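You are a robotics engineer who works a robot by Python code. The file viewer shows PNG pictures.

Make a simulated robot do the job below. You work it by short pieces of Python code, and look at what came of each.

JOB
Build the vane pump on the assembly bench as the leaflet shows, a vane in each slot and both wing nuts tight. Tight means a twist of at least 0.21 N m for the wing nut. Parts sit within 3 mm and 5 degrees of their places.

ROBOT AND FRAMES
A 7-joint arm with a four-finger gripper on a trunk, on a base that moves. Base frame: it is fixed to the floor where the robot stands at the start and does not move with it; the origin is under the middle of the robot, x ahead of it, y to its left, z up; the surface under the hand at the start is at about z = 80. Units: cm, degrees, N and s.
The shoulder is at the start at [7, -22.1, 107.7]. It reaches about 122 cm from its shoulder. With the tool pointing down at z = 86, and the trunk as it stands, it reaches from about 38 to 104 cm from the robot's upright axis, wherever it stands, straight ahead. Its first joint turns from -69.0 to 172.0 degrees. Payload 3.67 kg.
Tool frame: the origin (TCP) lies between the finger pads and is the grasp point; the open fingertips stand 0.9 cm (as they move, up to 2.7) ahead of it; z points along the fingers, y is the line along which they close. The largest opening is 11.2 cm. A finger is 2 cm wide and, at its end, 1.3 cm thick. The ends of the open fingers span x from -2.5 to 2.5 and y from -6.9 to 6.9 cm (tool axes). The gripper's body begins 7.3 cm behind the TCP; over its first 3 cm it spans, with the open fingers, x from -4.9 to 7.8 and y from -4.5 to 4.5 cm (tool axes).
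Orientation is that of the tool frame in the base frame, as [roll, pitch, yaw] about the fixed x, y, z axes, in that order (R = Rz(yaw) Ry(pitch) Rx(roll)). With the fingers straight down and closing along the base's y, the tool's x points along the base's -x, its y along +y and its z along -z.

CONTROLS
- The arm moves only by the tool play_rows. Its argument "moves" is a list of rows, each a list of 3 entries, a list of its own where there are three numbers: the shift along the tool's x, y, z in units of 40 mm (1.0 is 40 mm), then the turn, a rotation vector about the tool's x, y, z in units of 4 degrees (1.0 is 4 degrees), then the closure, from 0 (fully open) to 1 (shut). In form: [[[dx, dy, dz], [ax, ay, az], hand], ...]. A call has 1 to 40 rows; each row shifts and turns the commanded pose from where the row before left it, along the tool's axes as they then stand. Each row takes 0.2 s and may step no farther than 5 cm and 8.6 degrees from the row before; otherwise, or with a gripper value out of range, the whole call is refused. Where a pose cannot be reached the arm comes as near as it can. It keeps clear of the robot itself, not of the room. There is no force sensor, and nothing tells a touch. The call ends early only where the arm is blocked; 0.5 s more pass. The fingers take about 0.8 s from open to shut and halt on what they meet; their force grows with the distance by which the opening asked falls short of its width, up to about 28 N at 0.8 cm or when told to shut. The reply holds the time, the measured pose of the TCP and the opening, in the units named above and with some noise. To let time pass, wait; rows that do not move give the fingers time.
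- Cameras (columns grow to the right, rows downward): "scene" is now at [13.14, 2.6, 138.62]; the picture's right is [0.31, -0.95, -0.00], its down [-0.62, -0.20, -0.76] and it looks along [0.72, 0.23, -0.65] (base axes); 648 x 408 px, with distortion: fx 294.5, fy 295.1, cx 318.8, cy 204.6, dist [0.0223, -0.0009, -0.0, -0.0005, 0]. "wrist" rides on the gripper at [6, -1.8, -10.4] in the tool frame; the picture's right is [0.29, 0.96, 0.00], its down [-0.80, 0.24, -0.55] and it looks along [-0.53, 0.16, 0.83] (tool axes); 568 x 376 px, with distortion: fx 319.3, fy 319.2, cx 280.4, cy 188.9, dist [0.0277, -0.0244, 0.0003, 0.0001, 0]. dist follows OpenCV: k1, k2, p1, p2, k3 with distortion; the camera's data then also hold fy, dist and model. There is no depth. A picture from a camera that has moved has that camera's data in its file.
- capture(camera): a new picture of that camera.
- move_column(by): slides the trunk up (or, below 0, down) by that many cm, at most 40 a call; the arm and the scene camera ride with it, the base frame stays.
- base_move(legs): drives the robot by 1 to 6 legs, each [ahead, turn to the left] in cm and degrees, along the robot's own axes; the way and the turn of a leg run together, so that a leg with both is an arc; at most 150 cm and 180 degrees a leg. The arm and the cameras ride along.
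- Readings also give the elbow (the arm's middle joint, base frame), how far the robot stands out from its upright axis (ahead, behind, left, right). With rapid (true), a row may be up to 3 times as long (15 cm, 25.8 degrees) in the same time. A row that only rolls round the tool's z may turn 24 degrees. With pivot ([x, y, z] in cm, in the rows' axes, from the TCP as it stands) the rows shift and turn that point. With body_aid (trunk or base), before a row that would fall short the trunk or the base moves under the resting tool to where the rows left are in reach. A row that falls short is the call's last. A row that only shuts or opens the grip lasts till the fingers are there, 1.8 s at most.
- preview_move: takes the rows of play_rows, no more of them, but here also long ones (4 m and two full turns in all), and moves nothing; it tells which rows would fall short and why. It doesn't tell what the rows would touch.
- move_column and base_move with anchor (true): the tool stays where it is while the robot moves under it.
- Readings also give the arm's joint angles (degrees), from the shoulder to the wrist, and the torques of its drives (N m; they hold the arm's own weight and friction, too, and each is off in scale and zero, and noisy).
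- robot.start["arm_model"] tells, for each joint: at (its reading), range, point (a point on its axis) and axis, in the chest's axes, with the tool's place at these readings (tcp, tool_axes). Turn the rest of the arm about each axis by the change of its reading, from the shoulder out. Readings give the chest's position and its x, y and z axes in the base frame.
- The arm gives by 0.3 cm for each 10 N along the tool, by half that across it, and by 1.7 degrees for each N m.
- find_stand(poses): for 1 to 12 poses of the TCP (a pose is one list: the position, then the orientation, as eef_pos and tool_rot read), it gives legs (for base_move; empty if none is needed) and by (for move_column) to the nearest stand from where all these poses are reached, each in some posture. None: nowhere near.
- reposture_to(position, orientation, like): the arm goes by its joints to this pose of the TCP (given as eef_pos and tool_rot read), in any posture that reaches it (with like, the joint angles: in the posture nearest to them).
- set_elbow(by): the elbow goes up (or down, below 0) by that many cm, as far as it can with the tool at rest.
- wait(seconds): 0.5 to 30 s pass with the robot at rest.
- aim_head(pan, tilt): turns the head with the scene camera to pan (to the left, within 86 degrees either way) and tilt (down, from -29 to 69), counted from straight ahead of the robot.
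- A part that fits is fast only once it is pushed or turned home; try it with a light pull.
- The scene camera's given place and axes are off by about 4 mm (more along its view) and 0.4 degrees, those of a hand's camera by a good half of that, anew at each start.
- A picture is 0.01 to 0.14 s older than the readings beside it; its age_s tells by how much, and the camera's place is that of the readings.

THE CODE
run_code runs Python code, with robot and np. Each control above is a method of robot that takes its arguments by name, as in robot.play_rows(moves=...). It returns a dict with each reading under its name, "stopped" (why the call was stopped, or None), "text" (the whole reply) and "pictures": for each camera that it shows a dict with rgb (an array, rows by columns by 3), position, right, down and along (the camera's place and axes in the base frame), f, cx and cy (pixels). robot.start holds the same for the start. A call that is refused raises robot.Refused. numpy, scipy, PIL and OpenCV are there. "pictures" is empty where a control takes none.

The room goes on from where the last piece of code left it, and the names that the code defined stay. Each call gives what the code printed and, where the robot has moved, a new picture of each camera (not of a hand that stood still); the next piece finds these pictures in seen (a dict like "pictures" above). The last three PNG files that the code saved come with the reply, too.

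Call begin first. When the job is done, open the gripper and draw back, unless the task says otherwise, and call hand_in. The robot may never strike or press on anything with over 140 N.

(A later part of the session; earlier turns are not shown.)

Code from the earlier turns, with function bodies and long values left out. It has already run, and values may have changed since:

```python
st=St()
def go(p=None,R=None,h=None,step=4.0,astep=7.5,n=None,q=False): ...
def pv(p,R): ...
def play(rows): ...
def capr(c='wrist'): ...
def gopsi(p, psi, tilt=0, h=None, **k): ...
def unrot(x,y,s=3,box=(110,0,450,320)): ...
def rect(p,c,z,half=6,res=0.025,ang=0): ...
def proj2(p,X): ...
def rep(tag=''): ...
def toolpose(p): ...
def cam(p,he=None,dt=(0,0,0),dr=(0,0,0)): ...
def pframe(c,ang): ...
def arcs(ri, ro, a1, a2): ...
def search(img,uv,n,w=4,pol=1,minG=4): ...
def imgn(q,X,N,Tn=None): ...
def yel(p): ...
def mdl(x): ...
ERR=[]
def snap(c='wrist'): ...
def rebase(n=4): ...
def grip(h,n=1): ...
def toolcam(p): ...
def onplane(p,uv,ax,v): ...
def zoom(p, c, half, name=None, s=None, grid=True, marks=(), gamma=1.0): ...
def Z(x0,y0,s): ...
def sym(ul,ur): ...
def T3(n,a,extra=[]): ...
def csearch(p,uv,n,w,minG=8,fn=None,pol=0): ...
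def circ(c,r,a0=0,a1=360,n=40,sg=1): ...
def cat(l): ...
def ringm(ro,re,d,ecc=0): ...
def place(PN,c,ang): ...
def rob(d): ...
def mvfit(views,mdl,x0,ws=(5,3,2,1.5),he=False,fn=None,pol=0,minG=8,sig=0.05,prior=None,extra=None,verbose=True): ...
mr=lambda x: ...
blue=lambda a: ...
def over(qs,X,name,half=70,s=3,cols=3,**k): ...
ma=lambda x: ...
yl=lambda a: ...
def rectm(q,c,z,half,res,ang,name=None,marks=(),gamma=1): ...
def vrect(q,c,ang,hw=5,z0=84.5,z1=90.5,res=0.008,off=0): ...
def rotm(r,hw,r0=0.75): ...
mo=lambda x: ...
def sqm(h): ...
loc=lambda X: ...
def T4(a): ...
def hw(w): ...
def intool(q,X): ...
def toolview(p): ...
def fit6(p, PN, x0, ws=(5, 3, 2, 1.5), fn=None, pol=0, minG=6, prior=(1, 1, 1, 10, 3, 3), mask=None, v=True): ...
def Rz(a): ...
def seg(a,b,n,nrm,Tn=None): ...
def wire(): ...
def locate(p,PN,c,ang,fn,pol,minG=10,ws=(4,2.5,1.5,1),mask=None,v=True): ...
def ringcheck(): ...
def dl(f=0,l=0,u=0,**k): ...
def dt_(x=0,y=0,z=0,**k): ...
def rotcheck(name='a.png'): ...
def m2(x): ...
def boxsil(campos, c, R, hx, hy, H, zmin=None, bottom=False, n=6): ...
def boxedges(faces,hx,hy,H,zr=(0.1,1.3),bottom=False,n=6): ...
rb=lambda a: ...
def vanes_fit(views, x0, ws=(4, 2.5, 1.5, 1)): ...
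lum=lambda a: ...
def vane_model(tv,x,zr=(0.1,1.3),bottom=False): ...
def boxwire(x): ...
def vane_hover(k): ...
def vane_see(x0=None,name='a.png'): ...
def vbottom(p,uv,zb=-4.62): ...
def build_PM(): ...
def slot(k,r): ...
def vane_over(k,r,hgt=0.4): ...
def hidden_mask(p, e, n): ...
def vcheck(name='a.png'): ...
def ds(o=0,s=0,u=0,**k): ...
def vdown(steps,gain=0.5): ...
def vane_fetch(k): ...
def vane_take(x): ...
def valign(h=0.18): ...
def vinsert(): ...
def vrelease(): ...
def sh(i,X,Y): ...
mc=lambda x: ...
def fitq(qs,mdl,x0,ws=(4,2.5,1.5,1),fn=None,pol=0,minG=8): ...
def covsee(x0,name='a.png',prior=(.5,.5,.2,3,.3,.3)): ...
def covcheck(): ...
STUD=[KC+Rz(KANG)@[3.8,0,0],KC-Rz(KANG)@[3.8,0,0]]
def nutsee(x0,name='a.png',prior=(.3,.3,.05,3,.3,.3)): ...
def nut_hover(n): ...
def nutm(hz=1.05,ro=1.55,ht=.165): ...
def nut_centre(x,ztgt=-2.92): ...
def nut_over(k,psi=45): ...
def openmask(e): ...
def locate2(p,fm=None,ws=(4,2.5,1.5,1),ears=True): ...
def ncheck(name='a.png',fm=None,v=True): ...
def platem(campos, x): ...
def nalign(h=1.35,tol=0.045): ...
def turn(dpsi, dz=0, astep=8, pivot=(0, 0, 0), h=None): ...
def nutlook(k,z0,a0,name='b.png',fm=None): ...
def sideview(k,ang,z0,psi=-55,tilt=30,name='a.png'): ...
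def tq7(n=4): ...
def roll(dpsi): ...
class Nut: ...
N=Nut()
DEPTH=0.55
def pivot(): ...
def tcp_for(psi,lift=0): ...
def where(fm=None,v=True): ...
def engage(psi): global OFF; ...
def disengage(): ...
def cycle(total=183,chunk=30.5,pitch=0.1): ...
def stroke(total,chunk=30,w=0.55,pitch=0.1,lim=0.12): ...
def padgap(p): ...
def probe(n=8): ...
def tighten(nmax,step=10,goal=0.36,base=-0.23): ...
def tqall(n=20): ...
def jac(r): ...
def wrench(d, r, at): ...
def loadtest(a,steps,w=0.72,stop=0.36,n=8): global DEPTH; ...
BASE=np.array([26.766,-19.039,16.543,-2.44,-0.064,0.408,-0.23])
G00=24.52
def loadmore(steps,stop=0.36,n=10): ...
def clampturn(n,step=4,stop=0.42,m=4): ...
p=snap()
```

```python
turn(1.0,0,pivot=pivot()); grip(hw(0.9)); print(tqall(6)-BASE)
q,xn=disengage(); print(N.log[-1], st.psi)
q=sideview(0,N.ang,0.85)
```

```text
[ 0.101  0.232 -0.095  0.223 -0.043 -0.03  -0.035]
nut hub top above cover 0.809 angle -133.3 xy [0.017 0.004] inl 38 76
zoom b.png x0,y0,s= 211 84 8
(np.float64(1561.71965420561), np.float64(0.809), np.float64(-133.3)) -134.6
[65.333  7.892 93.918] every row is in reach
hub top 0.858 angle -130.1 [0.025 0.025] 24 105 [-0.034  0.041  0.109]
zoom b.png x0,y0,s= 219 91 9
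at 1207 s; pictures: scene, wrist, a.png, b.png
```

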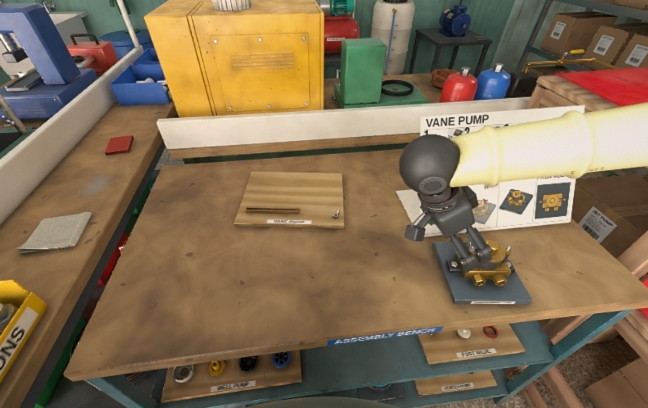

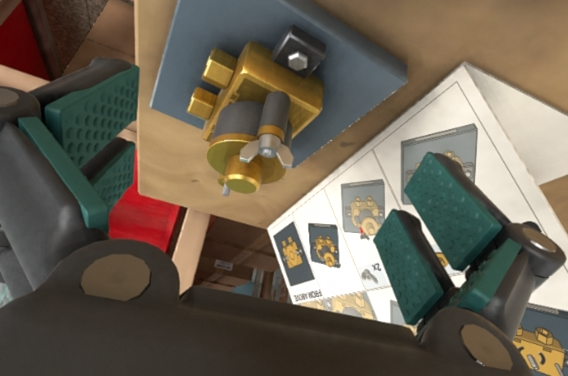

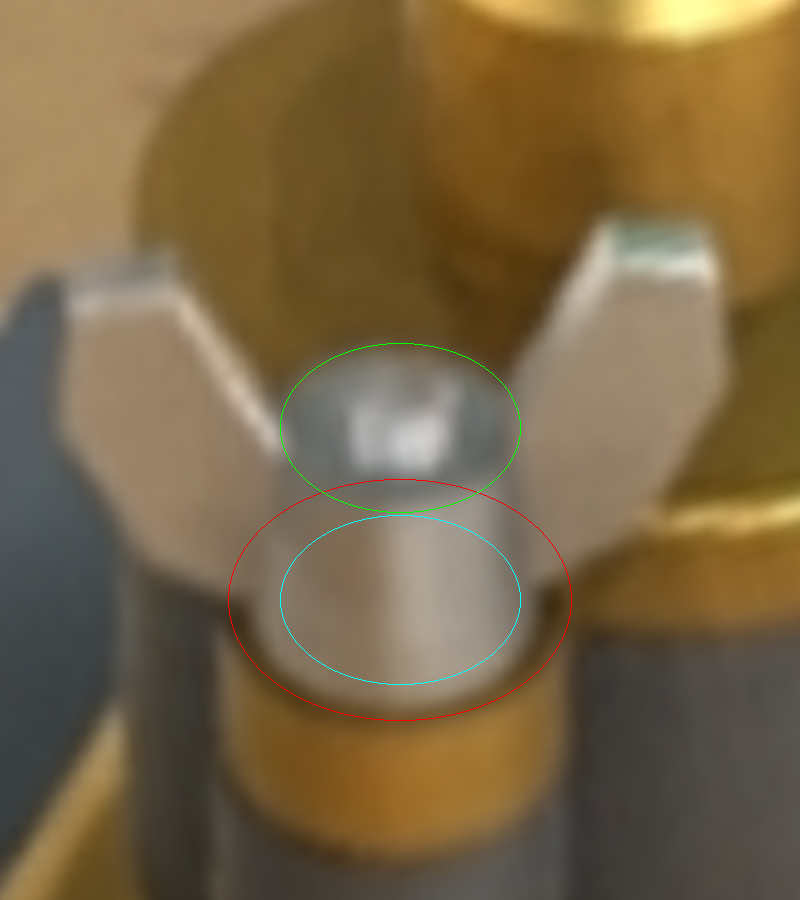

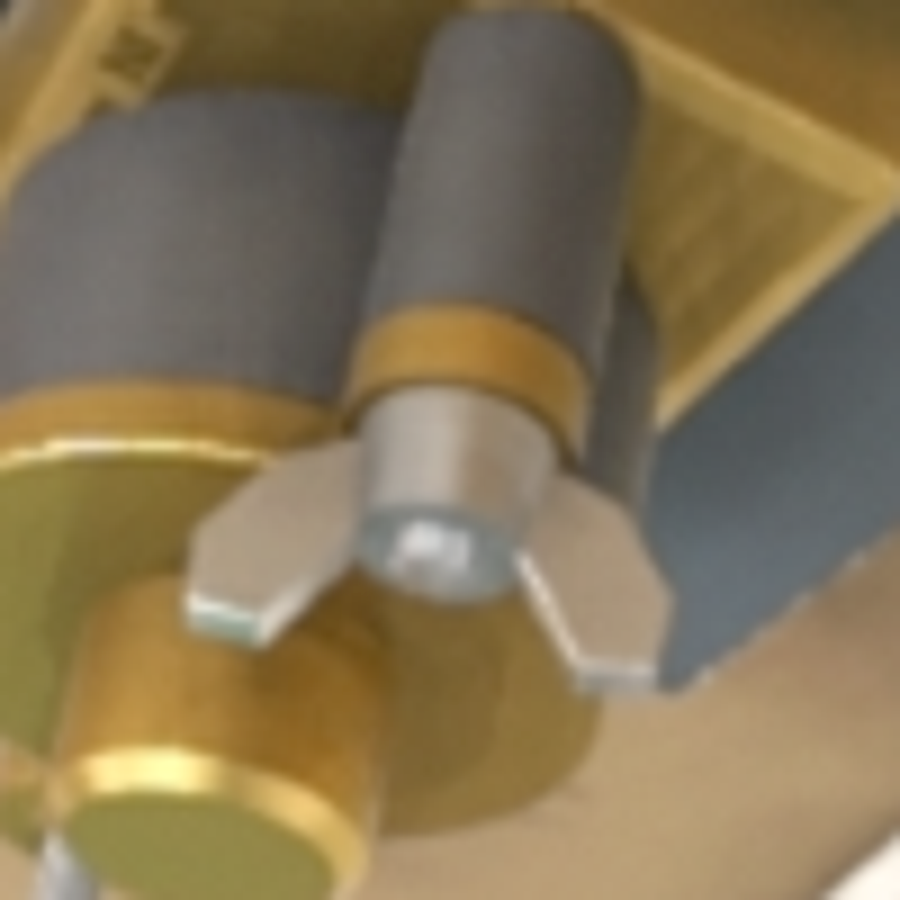

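```python
N1=N; go(st.p+[0,0,4],q=True); ERR.clear()
for P,psi in [([68,14,98],-45),([72,24,96],-30),([75,33,93],-18.2),([75.25,35.9,90],-18.2)]:
    gopsi(P,psi); p=snap(); print(ERR[-1])
rebase(4); OFF=np.zeros(3)
n=np.array([75.253,35.926,82.0,-18.2]); zt=82.0+2.96
gopsi([n[0],n[1],87],n[3],h=hw(2.4),step=1.5); go([n[0],n[1],zt],step=.7,q=True)
p,x=nutsee([0,0,-2.96,0,0,0],prior=(.3,.3,.1,3,.3,.3))
```

```text
[-0.052  0.319  0.506 -0.098  0.026 -0.197]
[ 0.09   0.436  0.278  0.141 -0.095  0.015]
[ 0.215  0.148  0.477 -0.265 -0.325 -0.519]
[ 0.163  0.171  0.338 -0.274 -0.288 -0.483]
rebase [ 0.104  0.269  0.4   -0.124 -0.171 -0.296]
fit [-0.082  0.028 -2.834  0.067 -0.083 -0.262] sd [0.026 0.008 0.054 0.206 0.251 0.284] inl 52 / 58
2.39 [75.287 35.904 84.981] [75.253 35.926 84.96 ]
zoom a.png x0,y0,s= 223 75 8
at 1218 s; pictures: scene, wrist, a.png
```

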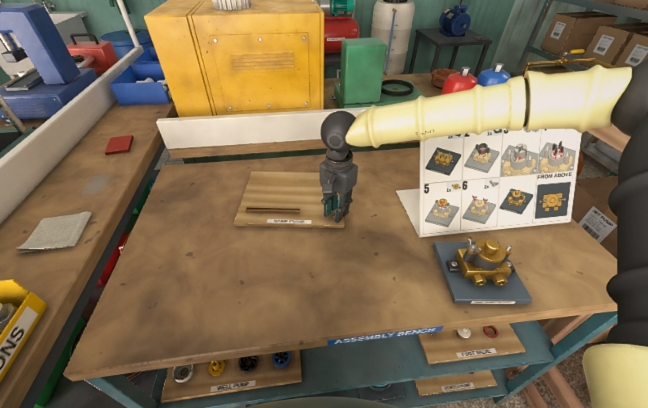

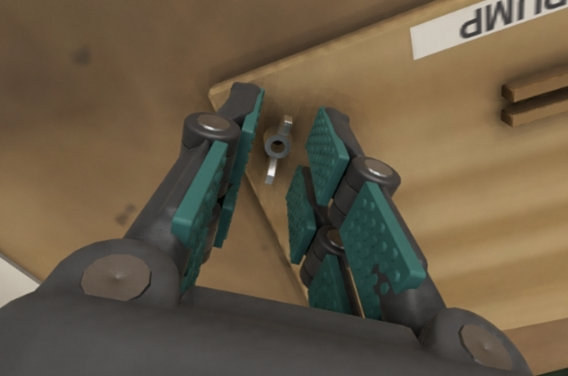

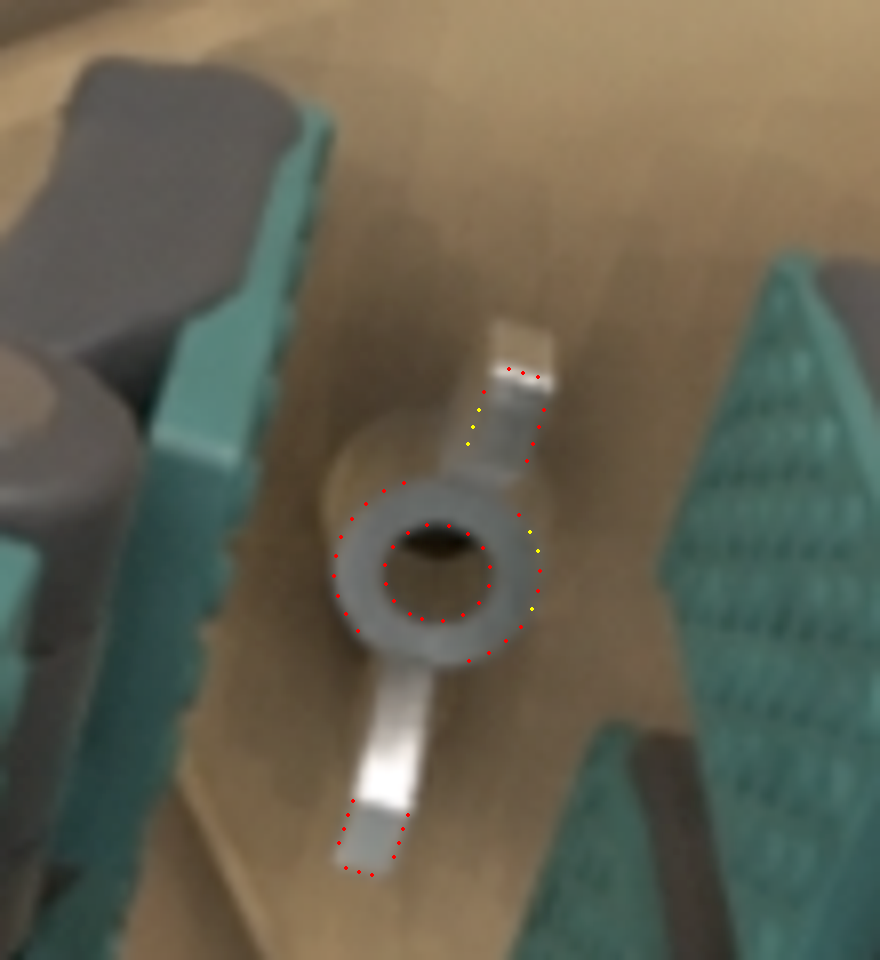

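```python
p,x=nutsee([0,0,-2.98,0,0,0],prior=(.3,.3,.01,3,.3,.3))
NH=np.array([x[0],-0.015,-2.98]); NBH=0.86
for w in (1.5,0.9,0): print(grip(hw(w)))
go(st.p+[0,0,1.0],step=.5,q=True); go(st.p+[0,0,3],step=1.5,q=True); p=snap(); print(p['w'],padgap(p))
st.S=STUD[1]; psi=45; P=st.S+[0,0,1.7]-Rz(psi)@(NH-[0,0,NBH])
go([*st.p[:2],98],q=True); gopsi([P[0],P[1],98],psi,step=3.5,astep=6); go(P+[0,0,1],step=1.5,q=True); go(P,step=.5,q=True)
q=ncheck(); print(st.r['text'])
```

```text
fit [-0.021  0.041 -2.976 -0.042 -0.129 -0.283] sd [0.007 0.004 0.01  0.21  0.251 0.289] inl 50 / 58
2.39 [75.297 35.91  84.981] [75.253 35.926 84.96 ]
zoom a.png x0,y0,s= 223 75 8
1.47
0.97
0.29
0.29 (np.float64(285.09514561993444), np.float64(298.26149261792654))
psi 45 nut rel stud [-0.014 -0.181  1.72 ] inl 24 shift [ 0.012 -0.035 -0.054] t-cmd [ 0.005 -0.177  0.02 ] w 0.29 aerr [-0.1  0.3 -0.1] tq [22.45, -19.33, 16.6, -1.99, -0.15, 0.65, -0.17]
t: 1229.1
eef_pos: [71.4, -3.77, 94.22]
tool_rot: [179.8, -0.3, -135.1]
width: 0.29
joint angles: [127.7, 88.1, 63.6, 129.8, 98.3, 98.0, -157.3]
joint torques: [22.45, -19.33, 16.6, -1.99, -0.15, 0.65, -0.17]
elbow: [49.69, -46.04, 109.27]
trunk travel left (down, up): [-52.5, 31.5]
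robot x, y, heading: [7.39, 15.39, 25.6]
stands out: [55.5, 28.0, 30.0, 82.4]
chest position: [7.33, 15.36, 107.41]
chest axes: [[0.9023, 0.4311, -0.0002], [-0.4311, 0.9023, 0.0007], [0.0005, -0.0006, 1.0]]
head pan, tilt: [-5.0, 42.0]
at 1229 s; pictures: scene, wrist, a.png
```

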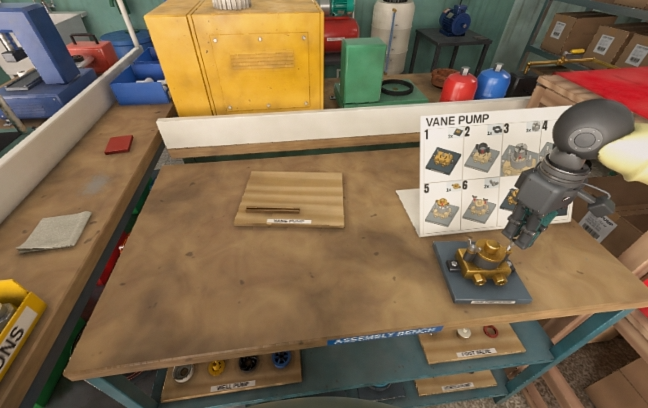

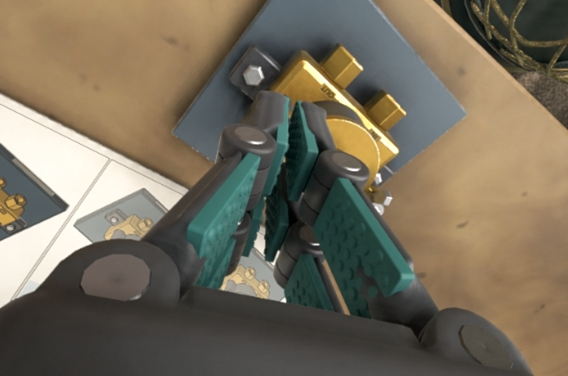

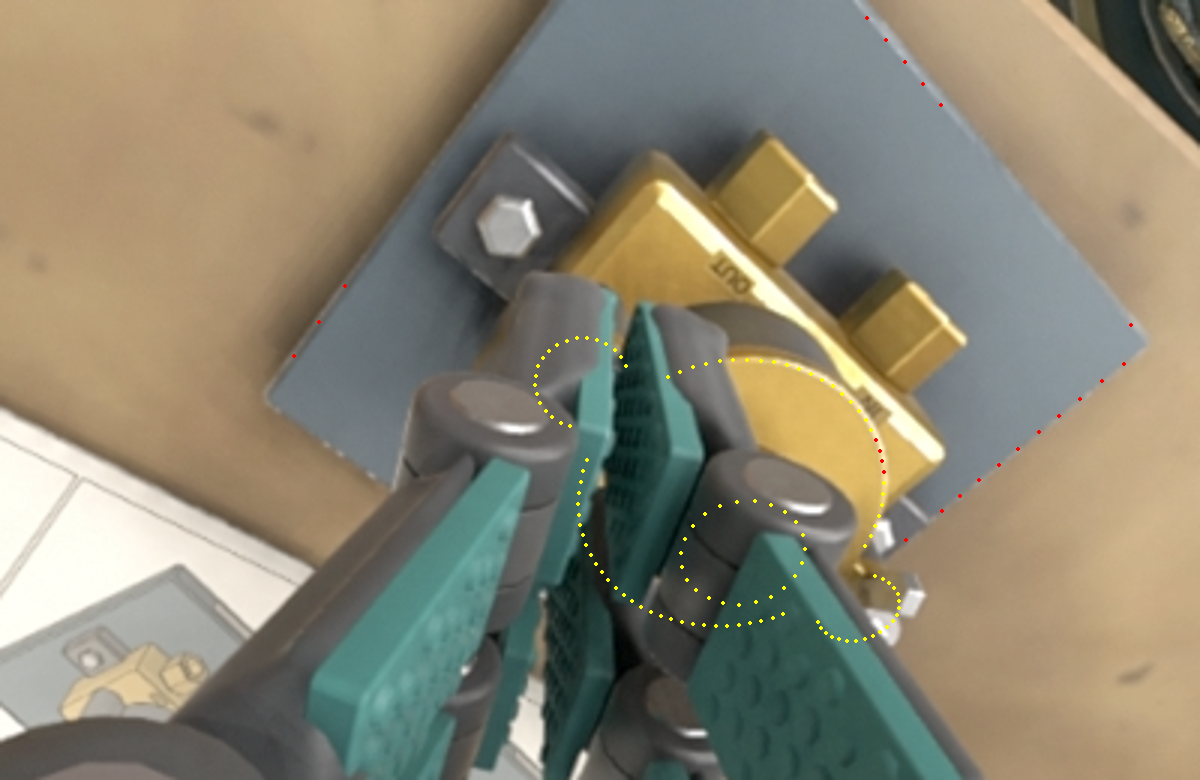

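```python
go(st.p+[0,0,.5],q=True); turn(-180,0,pivot=NH*[1,1,0]); go(st.p-[0,0,.5],q=True); q=ncheck()
if nalign():
    for d in (0.15,0.15,0.15,0.15):
        e=st.e; go(st.p+np.r_[-.4*e[:2]*(np.abs(e[:2])>.04),-d],q=True); q=ncheck()
        if st.t[2]-st.p[2]>0.22: break
```

```text
psi -135 nut rel stud [ 0.021 -0.207  1.778] inl 66 shift [-0.014 -0.098 -0.013] t-cmd [ 0.025 -0.223  0.078] w 0.29 aerr [ 0.2  0.  -0. ] tq [22.54, -21.52, 16.64, -2.64, -0.14, 0.39, -0.25]
psi -135 nut rel stud [ 0.114 -0.013  1.225] inl 71 shift [-0.04  -0.077 -0.067] t-cmd [ 0.119 -0.187 -0.047] w 0.29 aerr [ 0.2  0.  -0. ] tq [23.17, -20.76, 17.58, -1.64, 0.06, 0.36, -0.12]
psi -135 nut rel stud [ 0.026 -0.012  1.174] inl 74 shift [-0.063 -0.052 -0.021] t-cmd [ 0.118 -0.183 -0.098] w 0.29 aerr [ 0.2  0.1 -0. ] tq [23.44, -20.19, 16.3, -1.94, -0.04, 0.4, -0.28]
psi -135 nut rel stud [0.037 0.028 1.132] inl 71 shift [-0.036 -0.042  0.014] t-cmd [ 0.128 -0.142  0.01 ] w 0.29 aerr [ 0.2  0.1 -0. ] tq [22.57, -19.84, 15.51, -1.18, -0.05, 0.4, -0.21]
psi -135 nut rel stud [ 0.082 -0.026  0.987] inl 69 shift [-0.02  -0.083 -0.01 ] t-cmd [ 0.172 -0.2    0.014] w 0.29 aerr [0.3 0.  0. ] tq [23.36, -21.12, 17.66, -1.66, 0.05, 0.51, -0.27]
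psi -135 nut rel stud [0.077 0.006 0.932] inl 68 shift [-0.023 -0.083 -0.028] t-cmd [ 0.203 -0.164  0.11 ] w 0.29 aerr [0.2 0.1 0. ] tq [22.46, -19.84, 17.67, -1.22, -0.19, 0.31, -0.16]
psi -135 nut rel stud [-0.02   0.011  0.661] inl 74 shift [-0.033 -0.076  0.079] t-cmd [ 0.136 -0.162 -0.011] w 0.29 aerr [ 0.2  0.  -0. ] tq [23.65, -21.39, 17.09, -1.39, 0.07, 0.39, -0.28]
at 1242 s; pictures: scene, wrist, a.png
```

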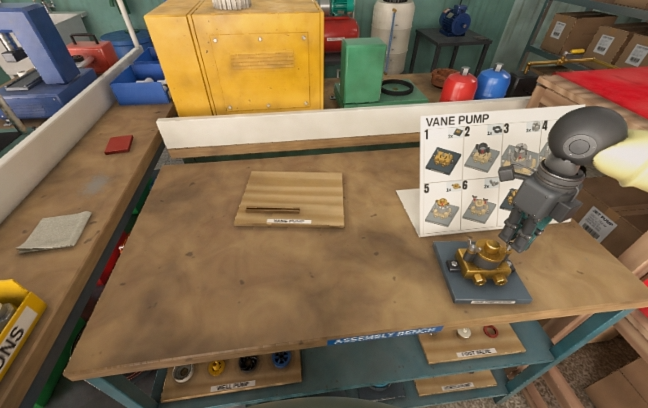

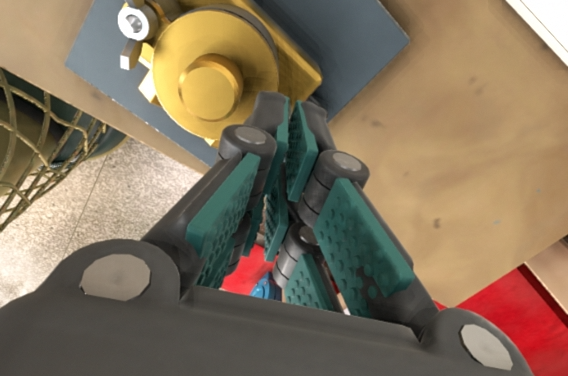

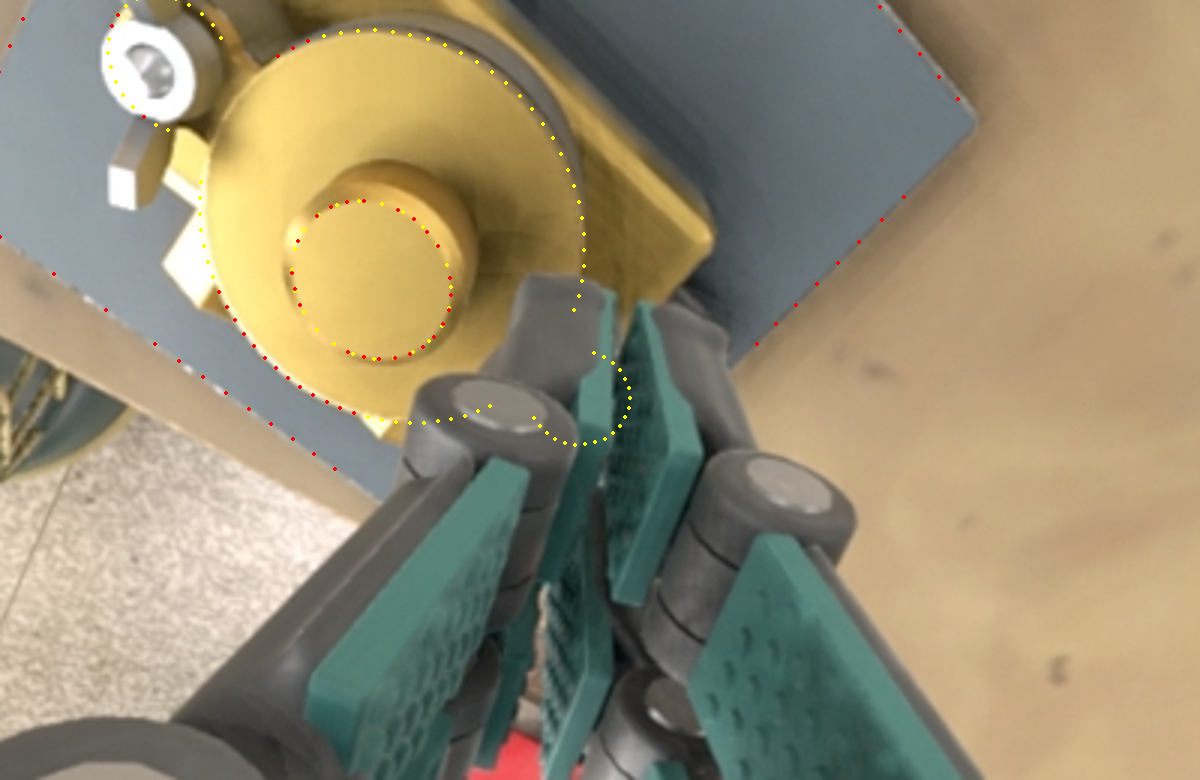

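```python
for d in (0.12,0.12,0.1,0.1,0.1):
    go(st.p+[0,0,-d],q=True); q=ncheck()
    if st.t[2]-st.p[2]>0.16: break
if st.t[2]-st.p[2]>0.16 and st.e[2]<0.7:
    for i in range(2):
        turn(-29,-0.01,pivot=NH*[1,1,0]); q=ncheck()
    lag=st.t[2]-st.p[2]
    for d in (lag,0.15,0.12):
        go(st.p+[0,0,d],q=True); q=ncheck()
```

```text
psi -135 nut rel stud [-0.002  0.032  0.532] inl 75 shift [-0.061 -0.072 -0.06 ] t-cmd [ 0.153 -0.133 -0.021] w 0.29 aerr [0.1 0.  0. ] tq [23.29, -20.61, 17.79, -2.55, 0.02, 0.16, -0.16]
psi -135 nut rel stud [-0.022 -0.024  0.407] inl 73 shift [ 0.009 -0.077  0.003] t-cmd [ 0.128 -0.194 -0.025] w 0.29 aerr [ 0.2 -0.  -0. ] tq [22.9, -19.54, 16.71, -2.1, 0.34, 0.8, -0.21]
psi -135 nut rel stud [-0.005 -0.005  0.297] inl 72 shift [-0.097  0.017 -0.064] t-cmd [ 0.151 -0.172 -0.036] w 0.29 aerr [ 0.1  0.1 -0. ] tq [23.36, -20.82, 17.98, -1.85, 0.07, 0.36, -0.27]
psi -135 nut rel stud [-0.005 -0.006  0.289] inl 73 shift [-0.095  0.01  -0.067] t-cmd [ 0.145 -0.175  0.057] w 0.29 aerr [ 0.2 -0.  -0. ] tq [22.36, -21.06, 16.72, -0.3, 0.54, 0.63, 0.09]
psi -135 nut rel stud [-0.008 -0.007  0.282] inl 72 shift [-0.098  0.012 -0.073] t-cmd [ 0.147 -0.173  0.15 ] w 0.29 aerr [ 0.1  0.  -0. ] tq [19.99, -19.73, 16.42, -0.36, 0.19, 0.1, -0.32]
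at 1246 s; pictures: scene, wrist, a.png
```

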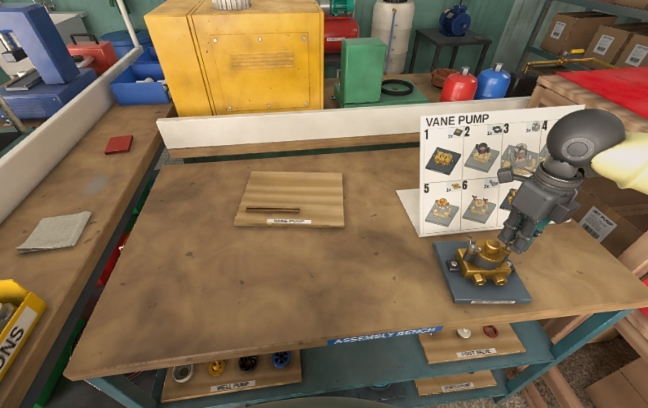

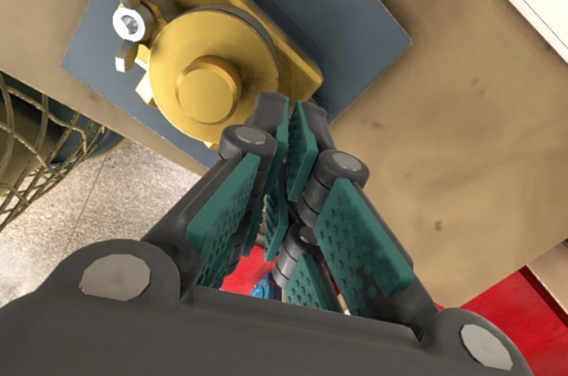

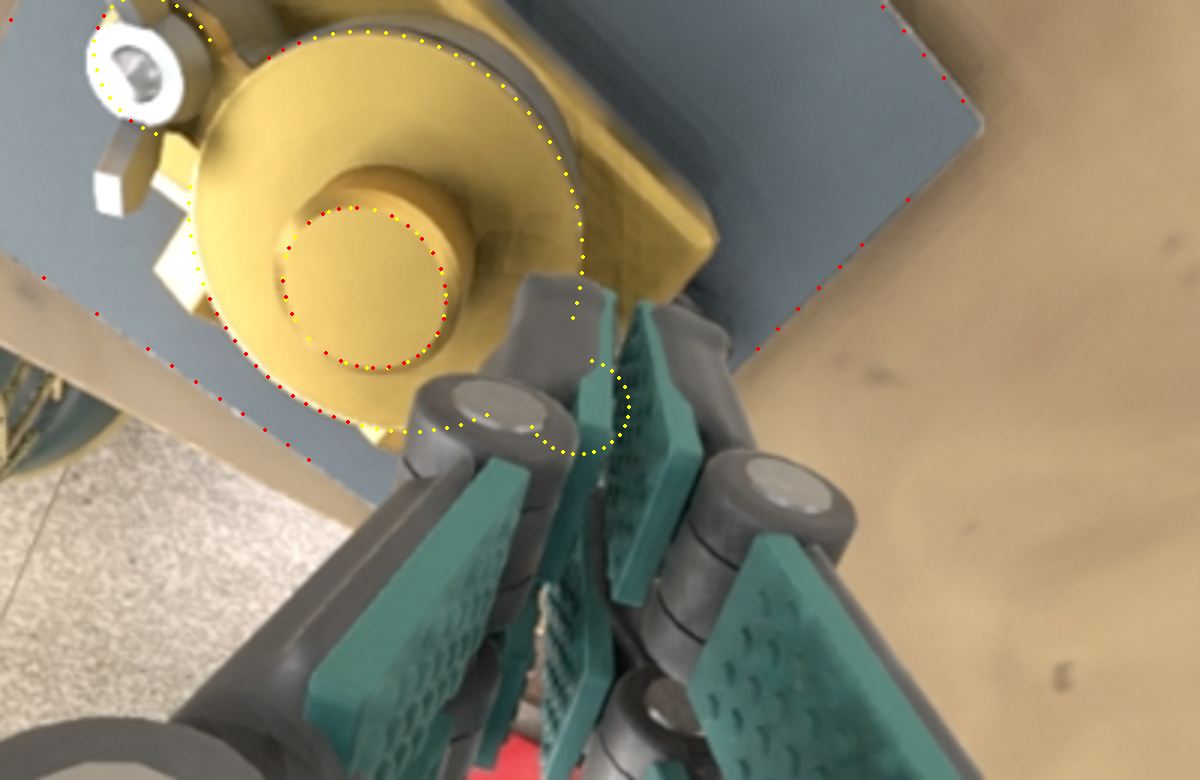

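```python
ncheck('a.png')
turn(-29,-0.01,pivot=NH*[1,1,0]); ncheck(None)
turn(-29,-0.01,pivot=NH*[1,1,0]); q=ncheck('b.png')
```

```text
psi -135 nut rel stud [-0.005 -0.005  0.294] inl 70 shift [-0.094  0.014 -0.061] t-cmd [ 0.15  -0.171  0.162] w 0.29 aerr [ 0.1  0.1 -0. ] tq [21.65, -20.52, 16.45, -1.16, 0.04, -0.09, -0.3]
psi -164 nut rel stud [-0.021 -0.001  0.289] inl 56 shift [-0.014 -0.054 -0.043] t-cmd [ 0.128 -0.163  0.166] w 0.29 aerr [0.1 0.  0. ] tq [20.7, -21.51, 16.77, -0.79, 0.12, 0.15, -0.3]
psi -193 nut rel stud [-0.053  0.024  0.253] inl 30 shift [-0.108  0.039 -0.093] t-cmd [ 0.091 -0.13   0.141] w 0.29 aerr [-0.  -0.1  0.1] tq [21.3, -21.44, 15.98, -1.48, 0.0, -0.15, -0.44]
at 1250 s; pictures: scene, wrist, a.png, b.png
```

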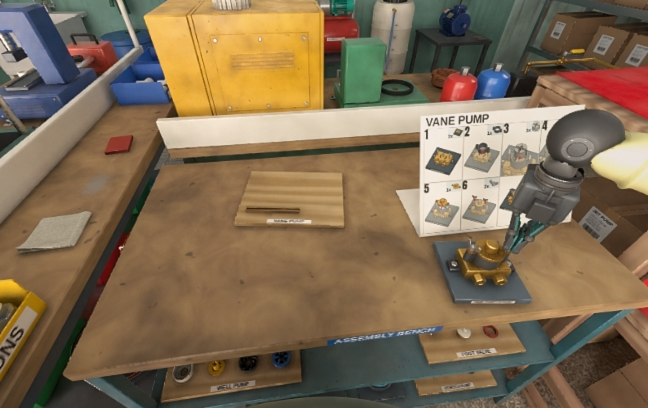

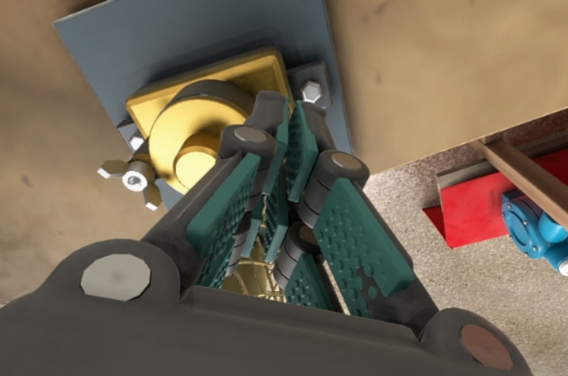

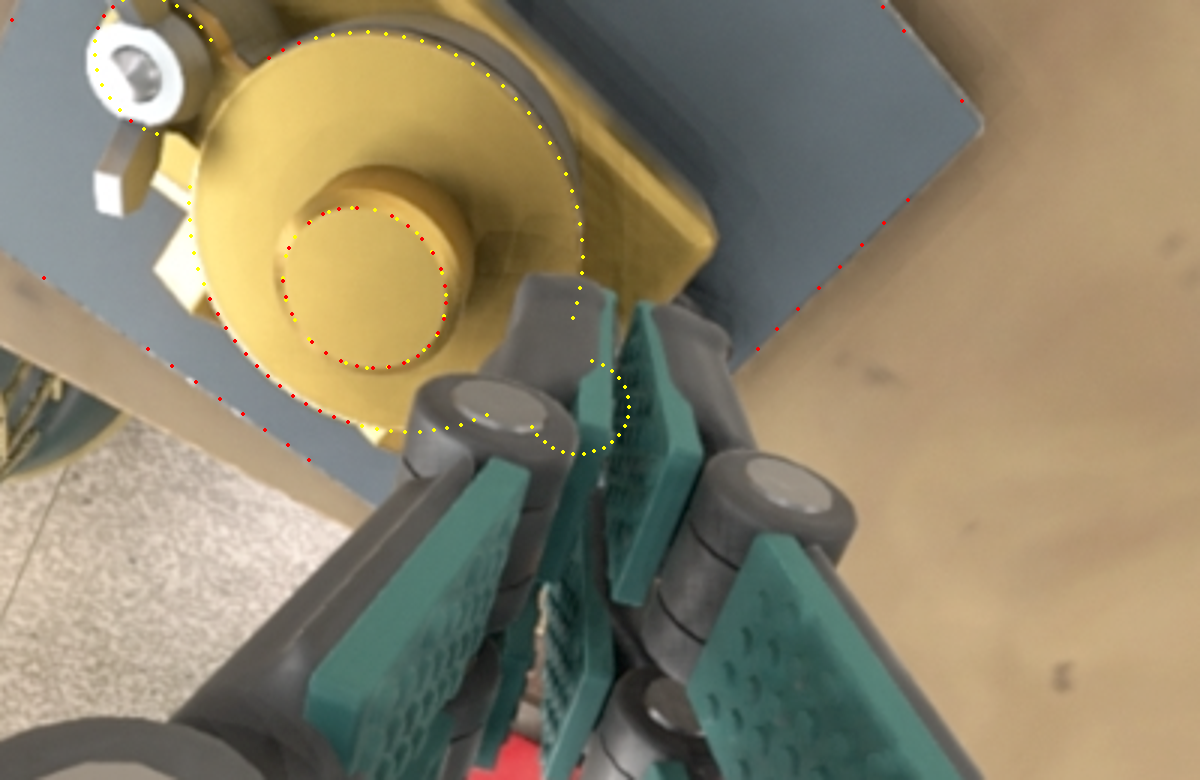

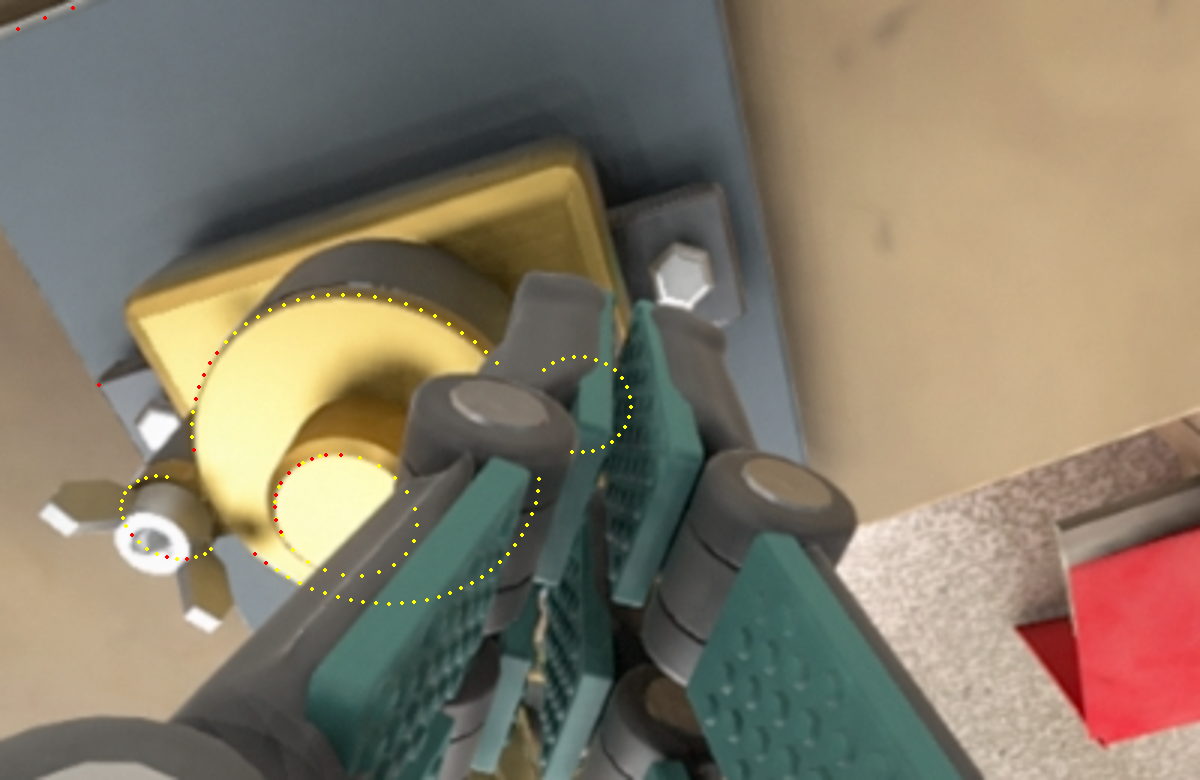

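```python
z0=st.p[2]
go(st.p+[0,0,0.28],q=True); ncheck(None)
go(st.p+[0,0,0.12],q=True); ncheck(None)
```

```text
psi -193 nut rel stud [-0.052  0.02   0.273] inl 34 shift [-0.105  0.032 -0.078] t-cmd [ 0.098 -0.136 -0.119] w 0.29 aerr [ 0.  -0.   0.1] tq [24.92, -22.45, 18.33, -2.74, -0.17, 0.13, -0.21]
psi -193 nut rel stud [-0.053  0.023  0.262] inl 32 shift [-0.105  0.035 -0.094] t-cmd [ 0.097 -0.133 -0.25 ] w 0.29 aerr [0.  0.  0.1] tq [25.95, -22.55, 21.04, -2.53, -0.23, 0.05, -0.18]
at 1252 s; pictures: scene, wrist
```

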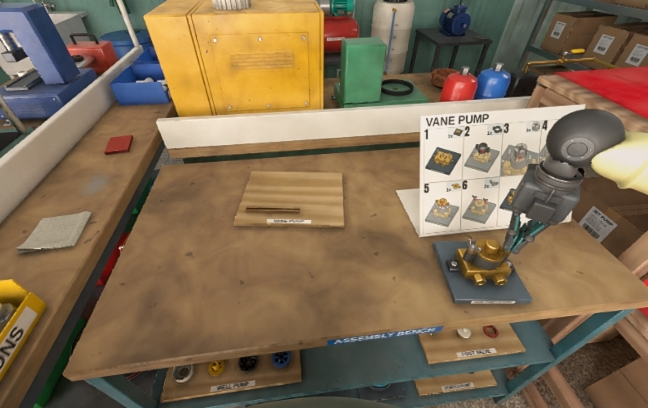

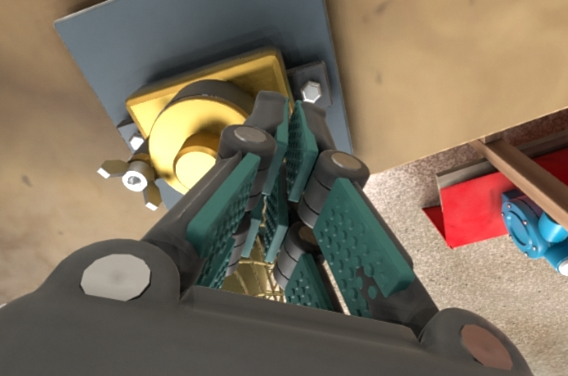

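```python
go(st.p+[0,0,-0.25],q=True); ncheck(None)
grip(hw(1.0)); grip(hw(1.6)); go(st.p+[0,0,2.0],step=.8,q=True); grip(hw(7))
q,xn=nutlook(1,1.25,st.psi); print(st.t-st.p, q['T'][0]-st.p)
```

```text
psi -193 nut rel stud [-0.059  0.021  0.25 ] inl 32 shift [-0.118  0.038 -0.097] t-cmd [ 0.086 -0.132 -0.013] w 0.29 aerr [-0.  -0.1  0.1] tq [22.9, -21.16, 16.53, -1.95, -0.11, -0.08, -0.19]
nut hub top above cover 1.262 angle -192.6 xy [0.001 0.036] inl 34 70
zoom b.png x0,y0,s= 215 69 8
[ 0.086 -0.132 -2.013] [ 0.064 -0.222 -0.028]
at 1257 s; pictures: scene, wrist, b.png
```

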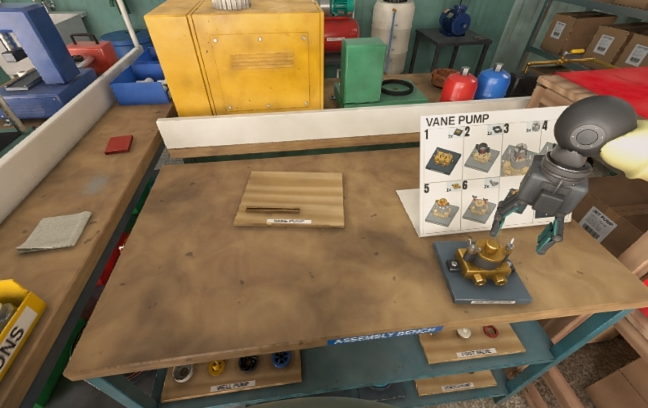

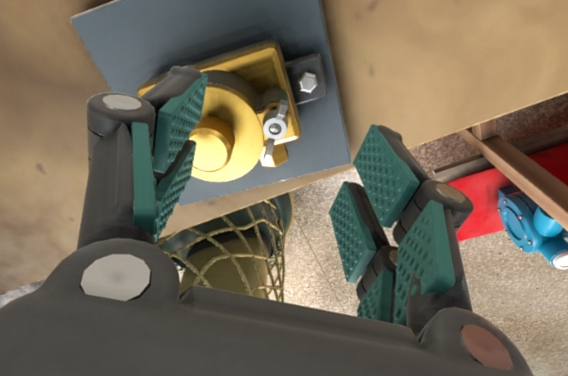

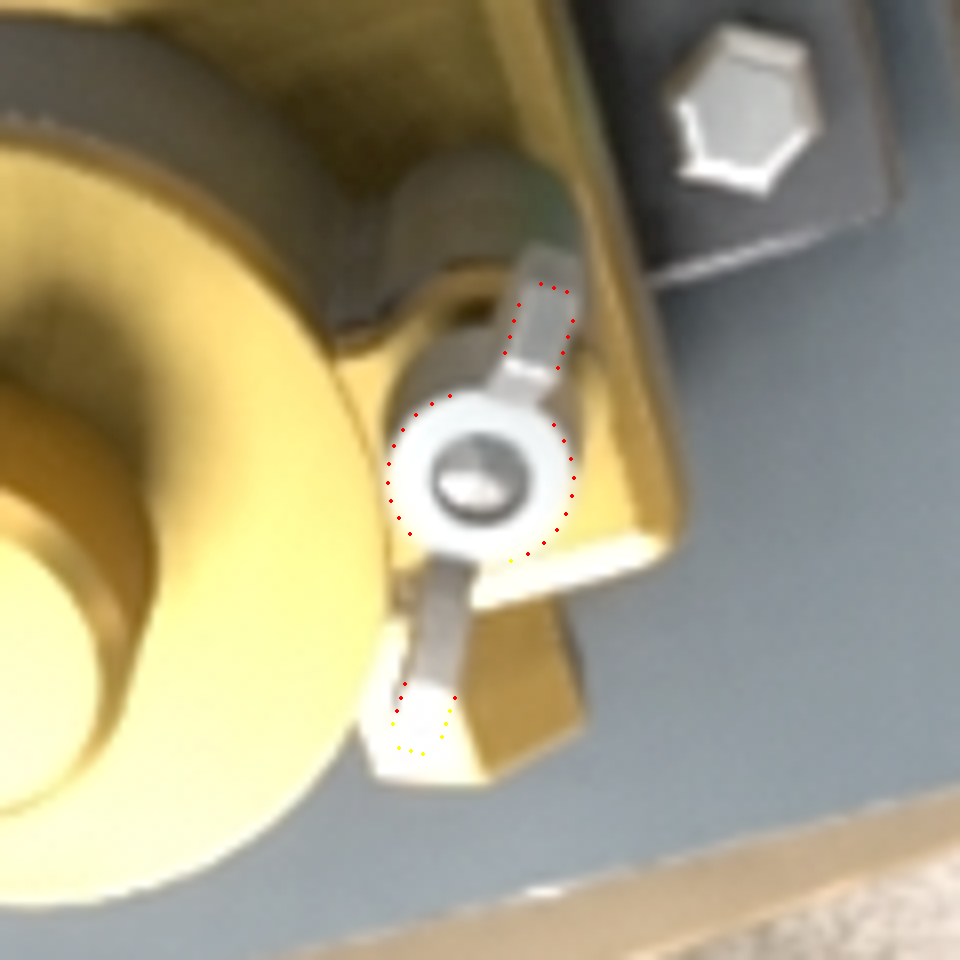

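```python
N=Nut(); N.k=1; N.ang=xn[3]; N.z=1.25; N.s=0.85; N.log=[]; N.total=0
DEPTH=0.55; OFF=np.array([0.09,-0.18,0.0])
print(st.psi, st.r['joint angles'] if 'joint angles' in st.r else st.r.keys())
ok=cycle()
print(ok)
```

```text
-193 [133.1, 87.9, 58.7, 129.9, 98.7, 98.0, 80.7]
 psi -13 pivot err [0.163 0.131 1.116] t-cmd [ 0.254 -0.048  0.016] inl 64 w 1.43
 psi -13 pivot err [0.05  0.041 1.207] t-cmd [ 0.271 -0.034  0.107] inl 55 w 1.43
 psi -13 pivot err [-0.038 -0.001 -0.073] t-cmd [ 0.183 -0.075  0.034] inl 60 w 1.43
 base tq -0.18 w 0.46
   30: tq -0.01 w 0.52 e -0.03,-0.05,-0.04 | 61: tq -0.08 w 0.52 e -0.05,-0.00,-0.09 | 91: tq -0.12 w 0.52 e -0.05,-0.06,-0.07 | 122: tq 0.01 w 0.43 e -0.05,-0.06,-0.05 | 152: tq -0.10 w 0.52 e -0.09,-0.01,-0.01 | 155: tq -0.04 w 0.44 e -0.09,-0.02,-0.03
 psi -168 pivot err [-0.075  0.02   0.019] t-cmd [ 0.055 -0.071  0.127] inl 48 w 0.51
nut hub top above cover 1.209 angle -166.3 xy [0.012 0.021] inl 42 63
zoom b.png x0,y0,s= 222 57 8
(np.float64(155.4150159905847), np.float64(1.209), np.float64(-166.3)) expected 1.207
True
at 1290 s; pictures: scene, wrist, b.png
```

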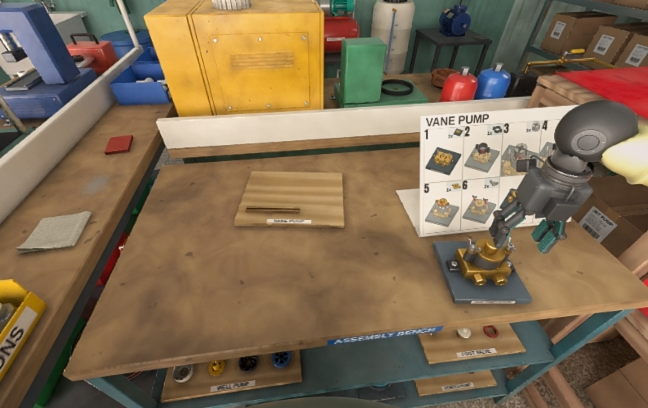

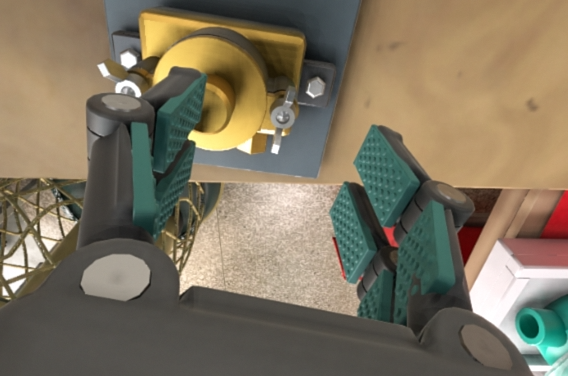

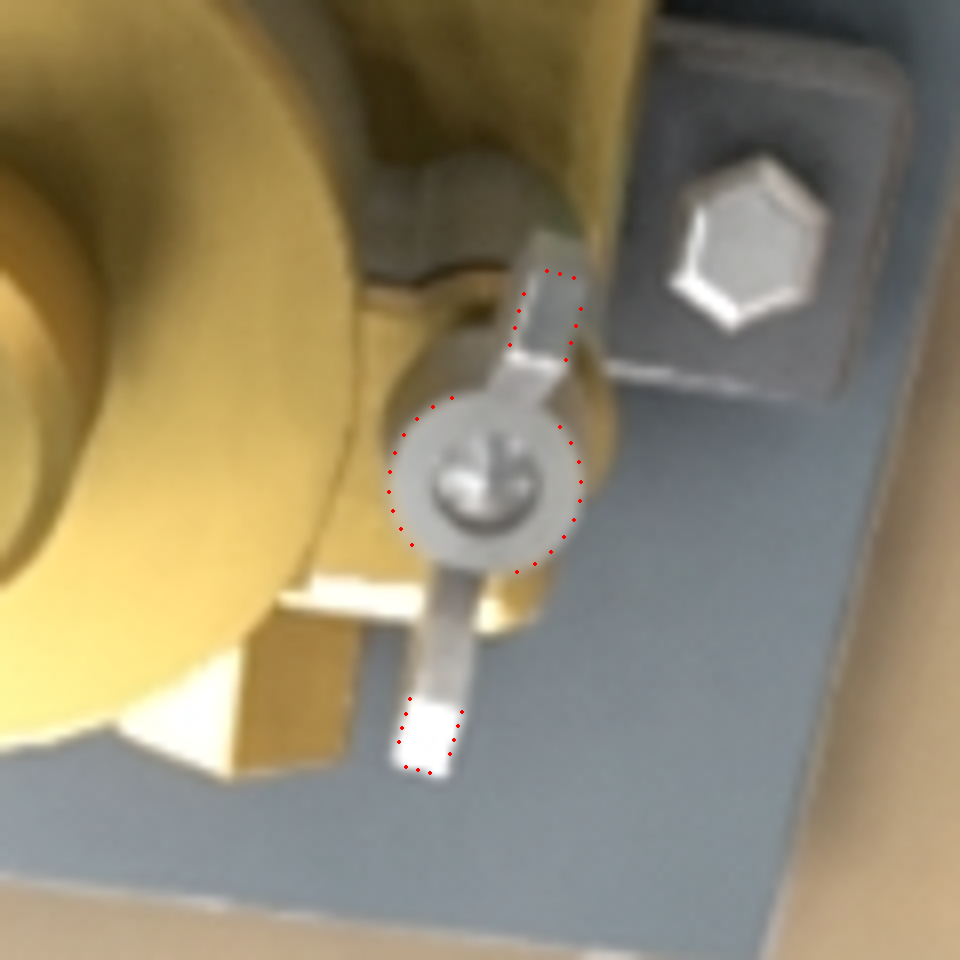

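```python
for i in range(3):
    ok=cycle()
    if not ok: break
print(N.log, st.r['joint angles'])
```

```text
psi 14 pivot err [-0.048  0.146  1.068] t-cmd [0.174 0.071 0.026] inl 40 w 1.49
 psi 14 pivot err [-0.068 -0.023  1.128] t-cmd [0.116 0.019 0.085] inl 42 w 1.49
 psi 14 pivot err [-0.041  0.017 -0.074] t-cmd [0.142 0.06  0.012] inl 43 w 1.49
 base tq -0.27 w 0.56
   30: tq 0.14 w 0.56 e 0.01,-0.02,0.08 | 61: tq 0.05 w 0.61 e 0.02,-0.05,0.12 | 91: tq -0.00 w 0.57 e -0.00,-0.02,0.03 | 122: tq -0.01 w 0.55 e -0.04,-0.07,0.06 | 152: tq -0.08 w 0.53 e -0.02,-0.05,0.05 | 181: tq 0.08 w 0.60 e -0.06,-0.03,-0.01
 psi -168 pivot err [-0.047 -0.037  0.012] t-cmd [0.135 0.009 0.097] inl 44 w 0.6
nut hub top above cover 1.182 angle -164.5 xy [0.015 0.008] inl 40 59
zoom b.png x0,y0,s= 221 55 8
(np.float64(337.1104275601994), np.float64(1.182), np.float64(-164.5)) expected 1.157
 psi 15 pivot err [0.065 0.171 1.125] t-cmd [0.222 0.179 0.088] inl 47 w 1.45
 psi 15 pivot err [-0.055 -0.017  1.127] t-cmd [0.154 0.128 0.09 ] inl 42 w 1.45
 psi 15 pivot err [-0.095 -0.031  0.039] t-cmd [0.114 0.114 0.13 ] inl 38 w 1.45
 base tq -0.21 w 0.50
   30: tq 0.01 w 0.53 e -0.06,-0.04,0.08 | 61: tq -0.08 w 0.55 e -0.04,-0.02,0.02 | 91: tq -0.12 w 0.50 e -0.05,-0.03,0.02 | 122: tq 0.03 w 0.54 e -0.11,-0.06,0.05 | 152: tq 0.00 w 0.57 e -0.08,-0.01,0.06 | 183: tq 0.14 w 0.47 e 0.03,0.00,0.16
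 psi -168 pivot err [0.038 0.004 0.166] t-cmd [0.154 0.117 0.257] inl 50 w 0.47
nut hub top above cover 1.103 angle -165.2 xy [0.008 0.021] inl 42 64
zoom b.png x0,y0,s= 221 57 8
(np.float64(520.1104275601995), np.float64(1.103), np.float64(-165.2)) expected 1.116
 psi 15 pivot err [0.083 0.113 1.05 ] t-cmd [0.256 0.22  0.033] inl 43 w 1.46
 psi 15 pivot err [0.016 0.033 1.06 ] t-cmd [0.256 0.23  0.043] inl 46 w 1.46
 psi 15 pivot err [-0.013 -0.006  0.106] t-cmd [0.226 0.192 0.149] inl 44 w 1.46
 base tq -0.24 w 0.50
   30: tq -0.05 w 0.54 e -0.09,0.00,0.20 | 61: tq 0.01 w 0.53 e -0.03,-0.04,0.14 | 91: tq 0.00 w 0.53 e 0.02,-0.07,0.12 | 122: tq -0.02 w 0.49 e -0.04,-0.04,0.11 | 152: tq 0.00 w 0.52 e -0.07,-0.00,0.17 | 182: tq -0.01 w 0.43 e 0.01,-0.00,0.18
 psi -168 pivot err [ 0.019 -0.005  0.19 ] t-cmd [0.182 0.161 0.233] inl 50 w 0.41
nut hub top above cover 1.062 angle -166.4 xy [0.014 0.018] inl 42 60
zoom b.png x0,y0,s= 223 57 8
(np.float64(702.896215385643), np.float64(1.062), np.float64(-166.4)) expected 1.060
[(np.float64(155.4150159905847), np.float64(1.209), np.float64(-166.3)), (np.float64(337.1104275601994), np.float64(1.182), np.float64(-164.5)), (np.float64(520.1104275601995), np.float64(1.103), np.float64(-165.2)), (np.float64(702.896215385643), np.float64(1.062), np.float64(-166.4))] [145.7, 88.2, 45.7, 130.9, 98.8, 97.4, 56.2]
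at 1388 s; pictures: scene, wrist, b.png
```

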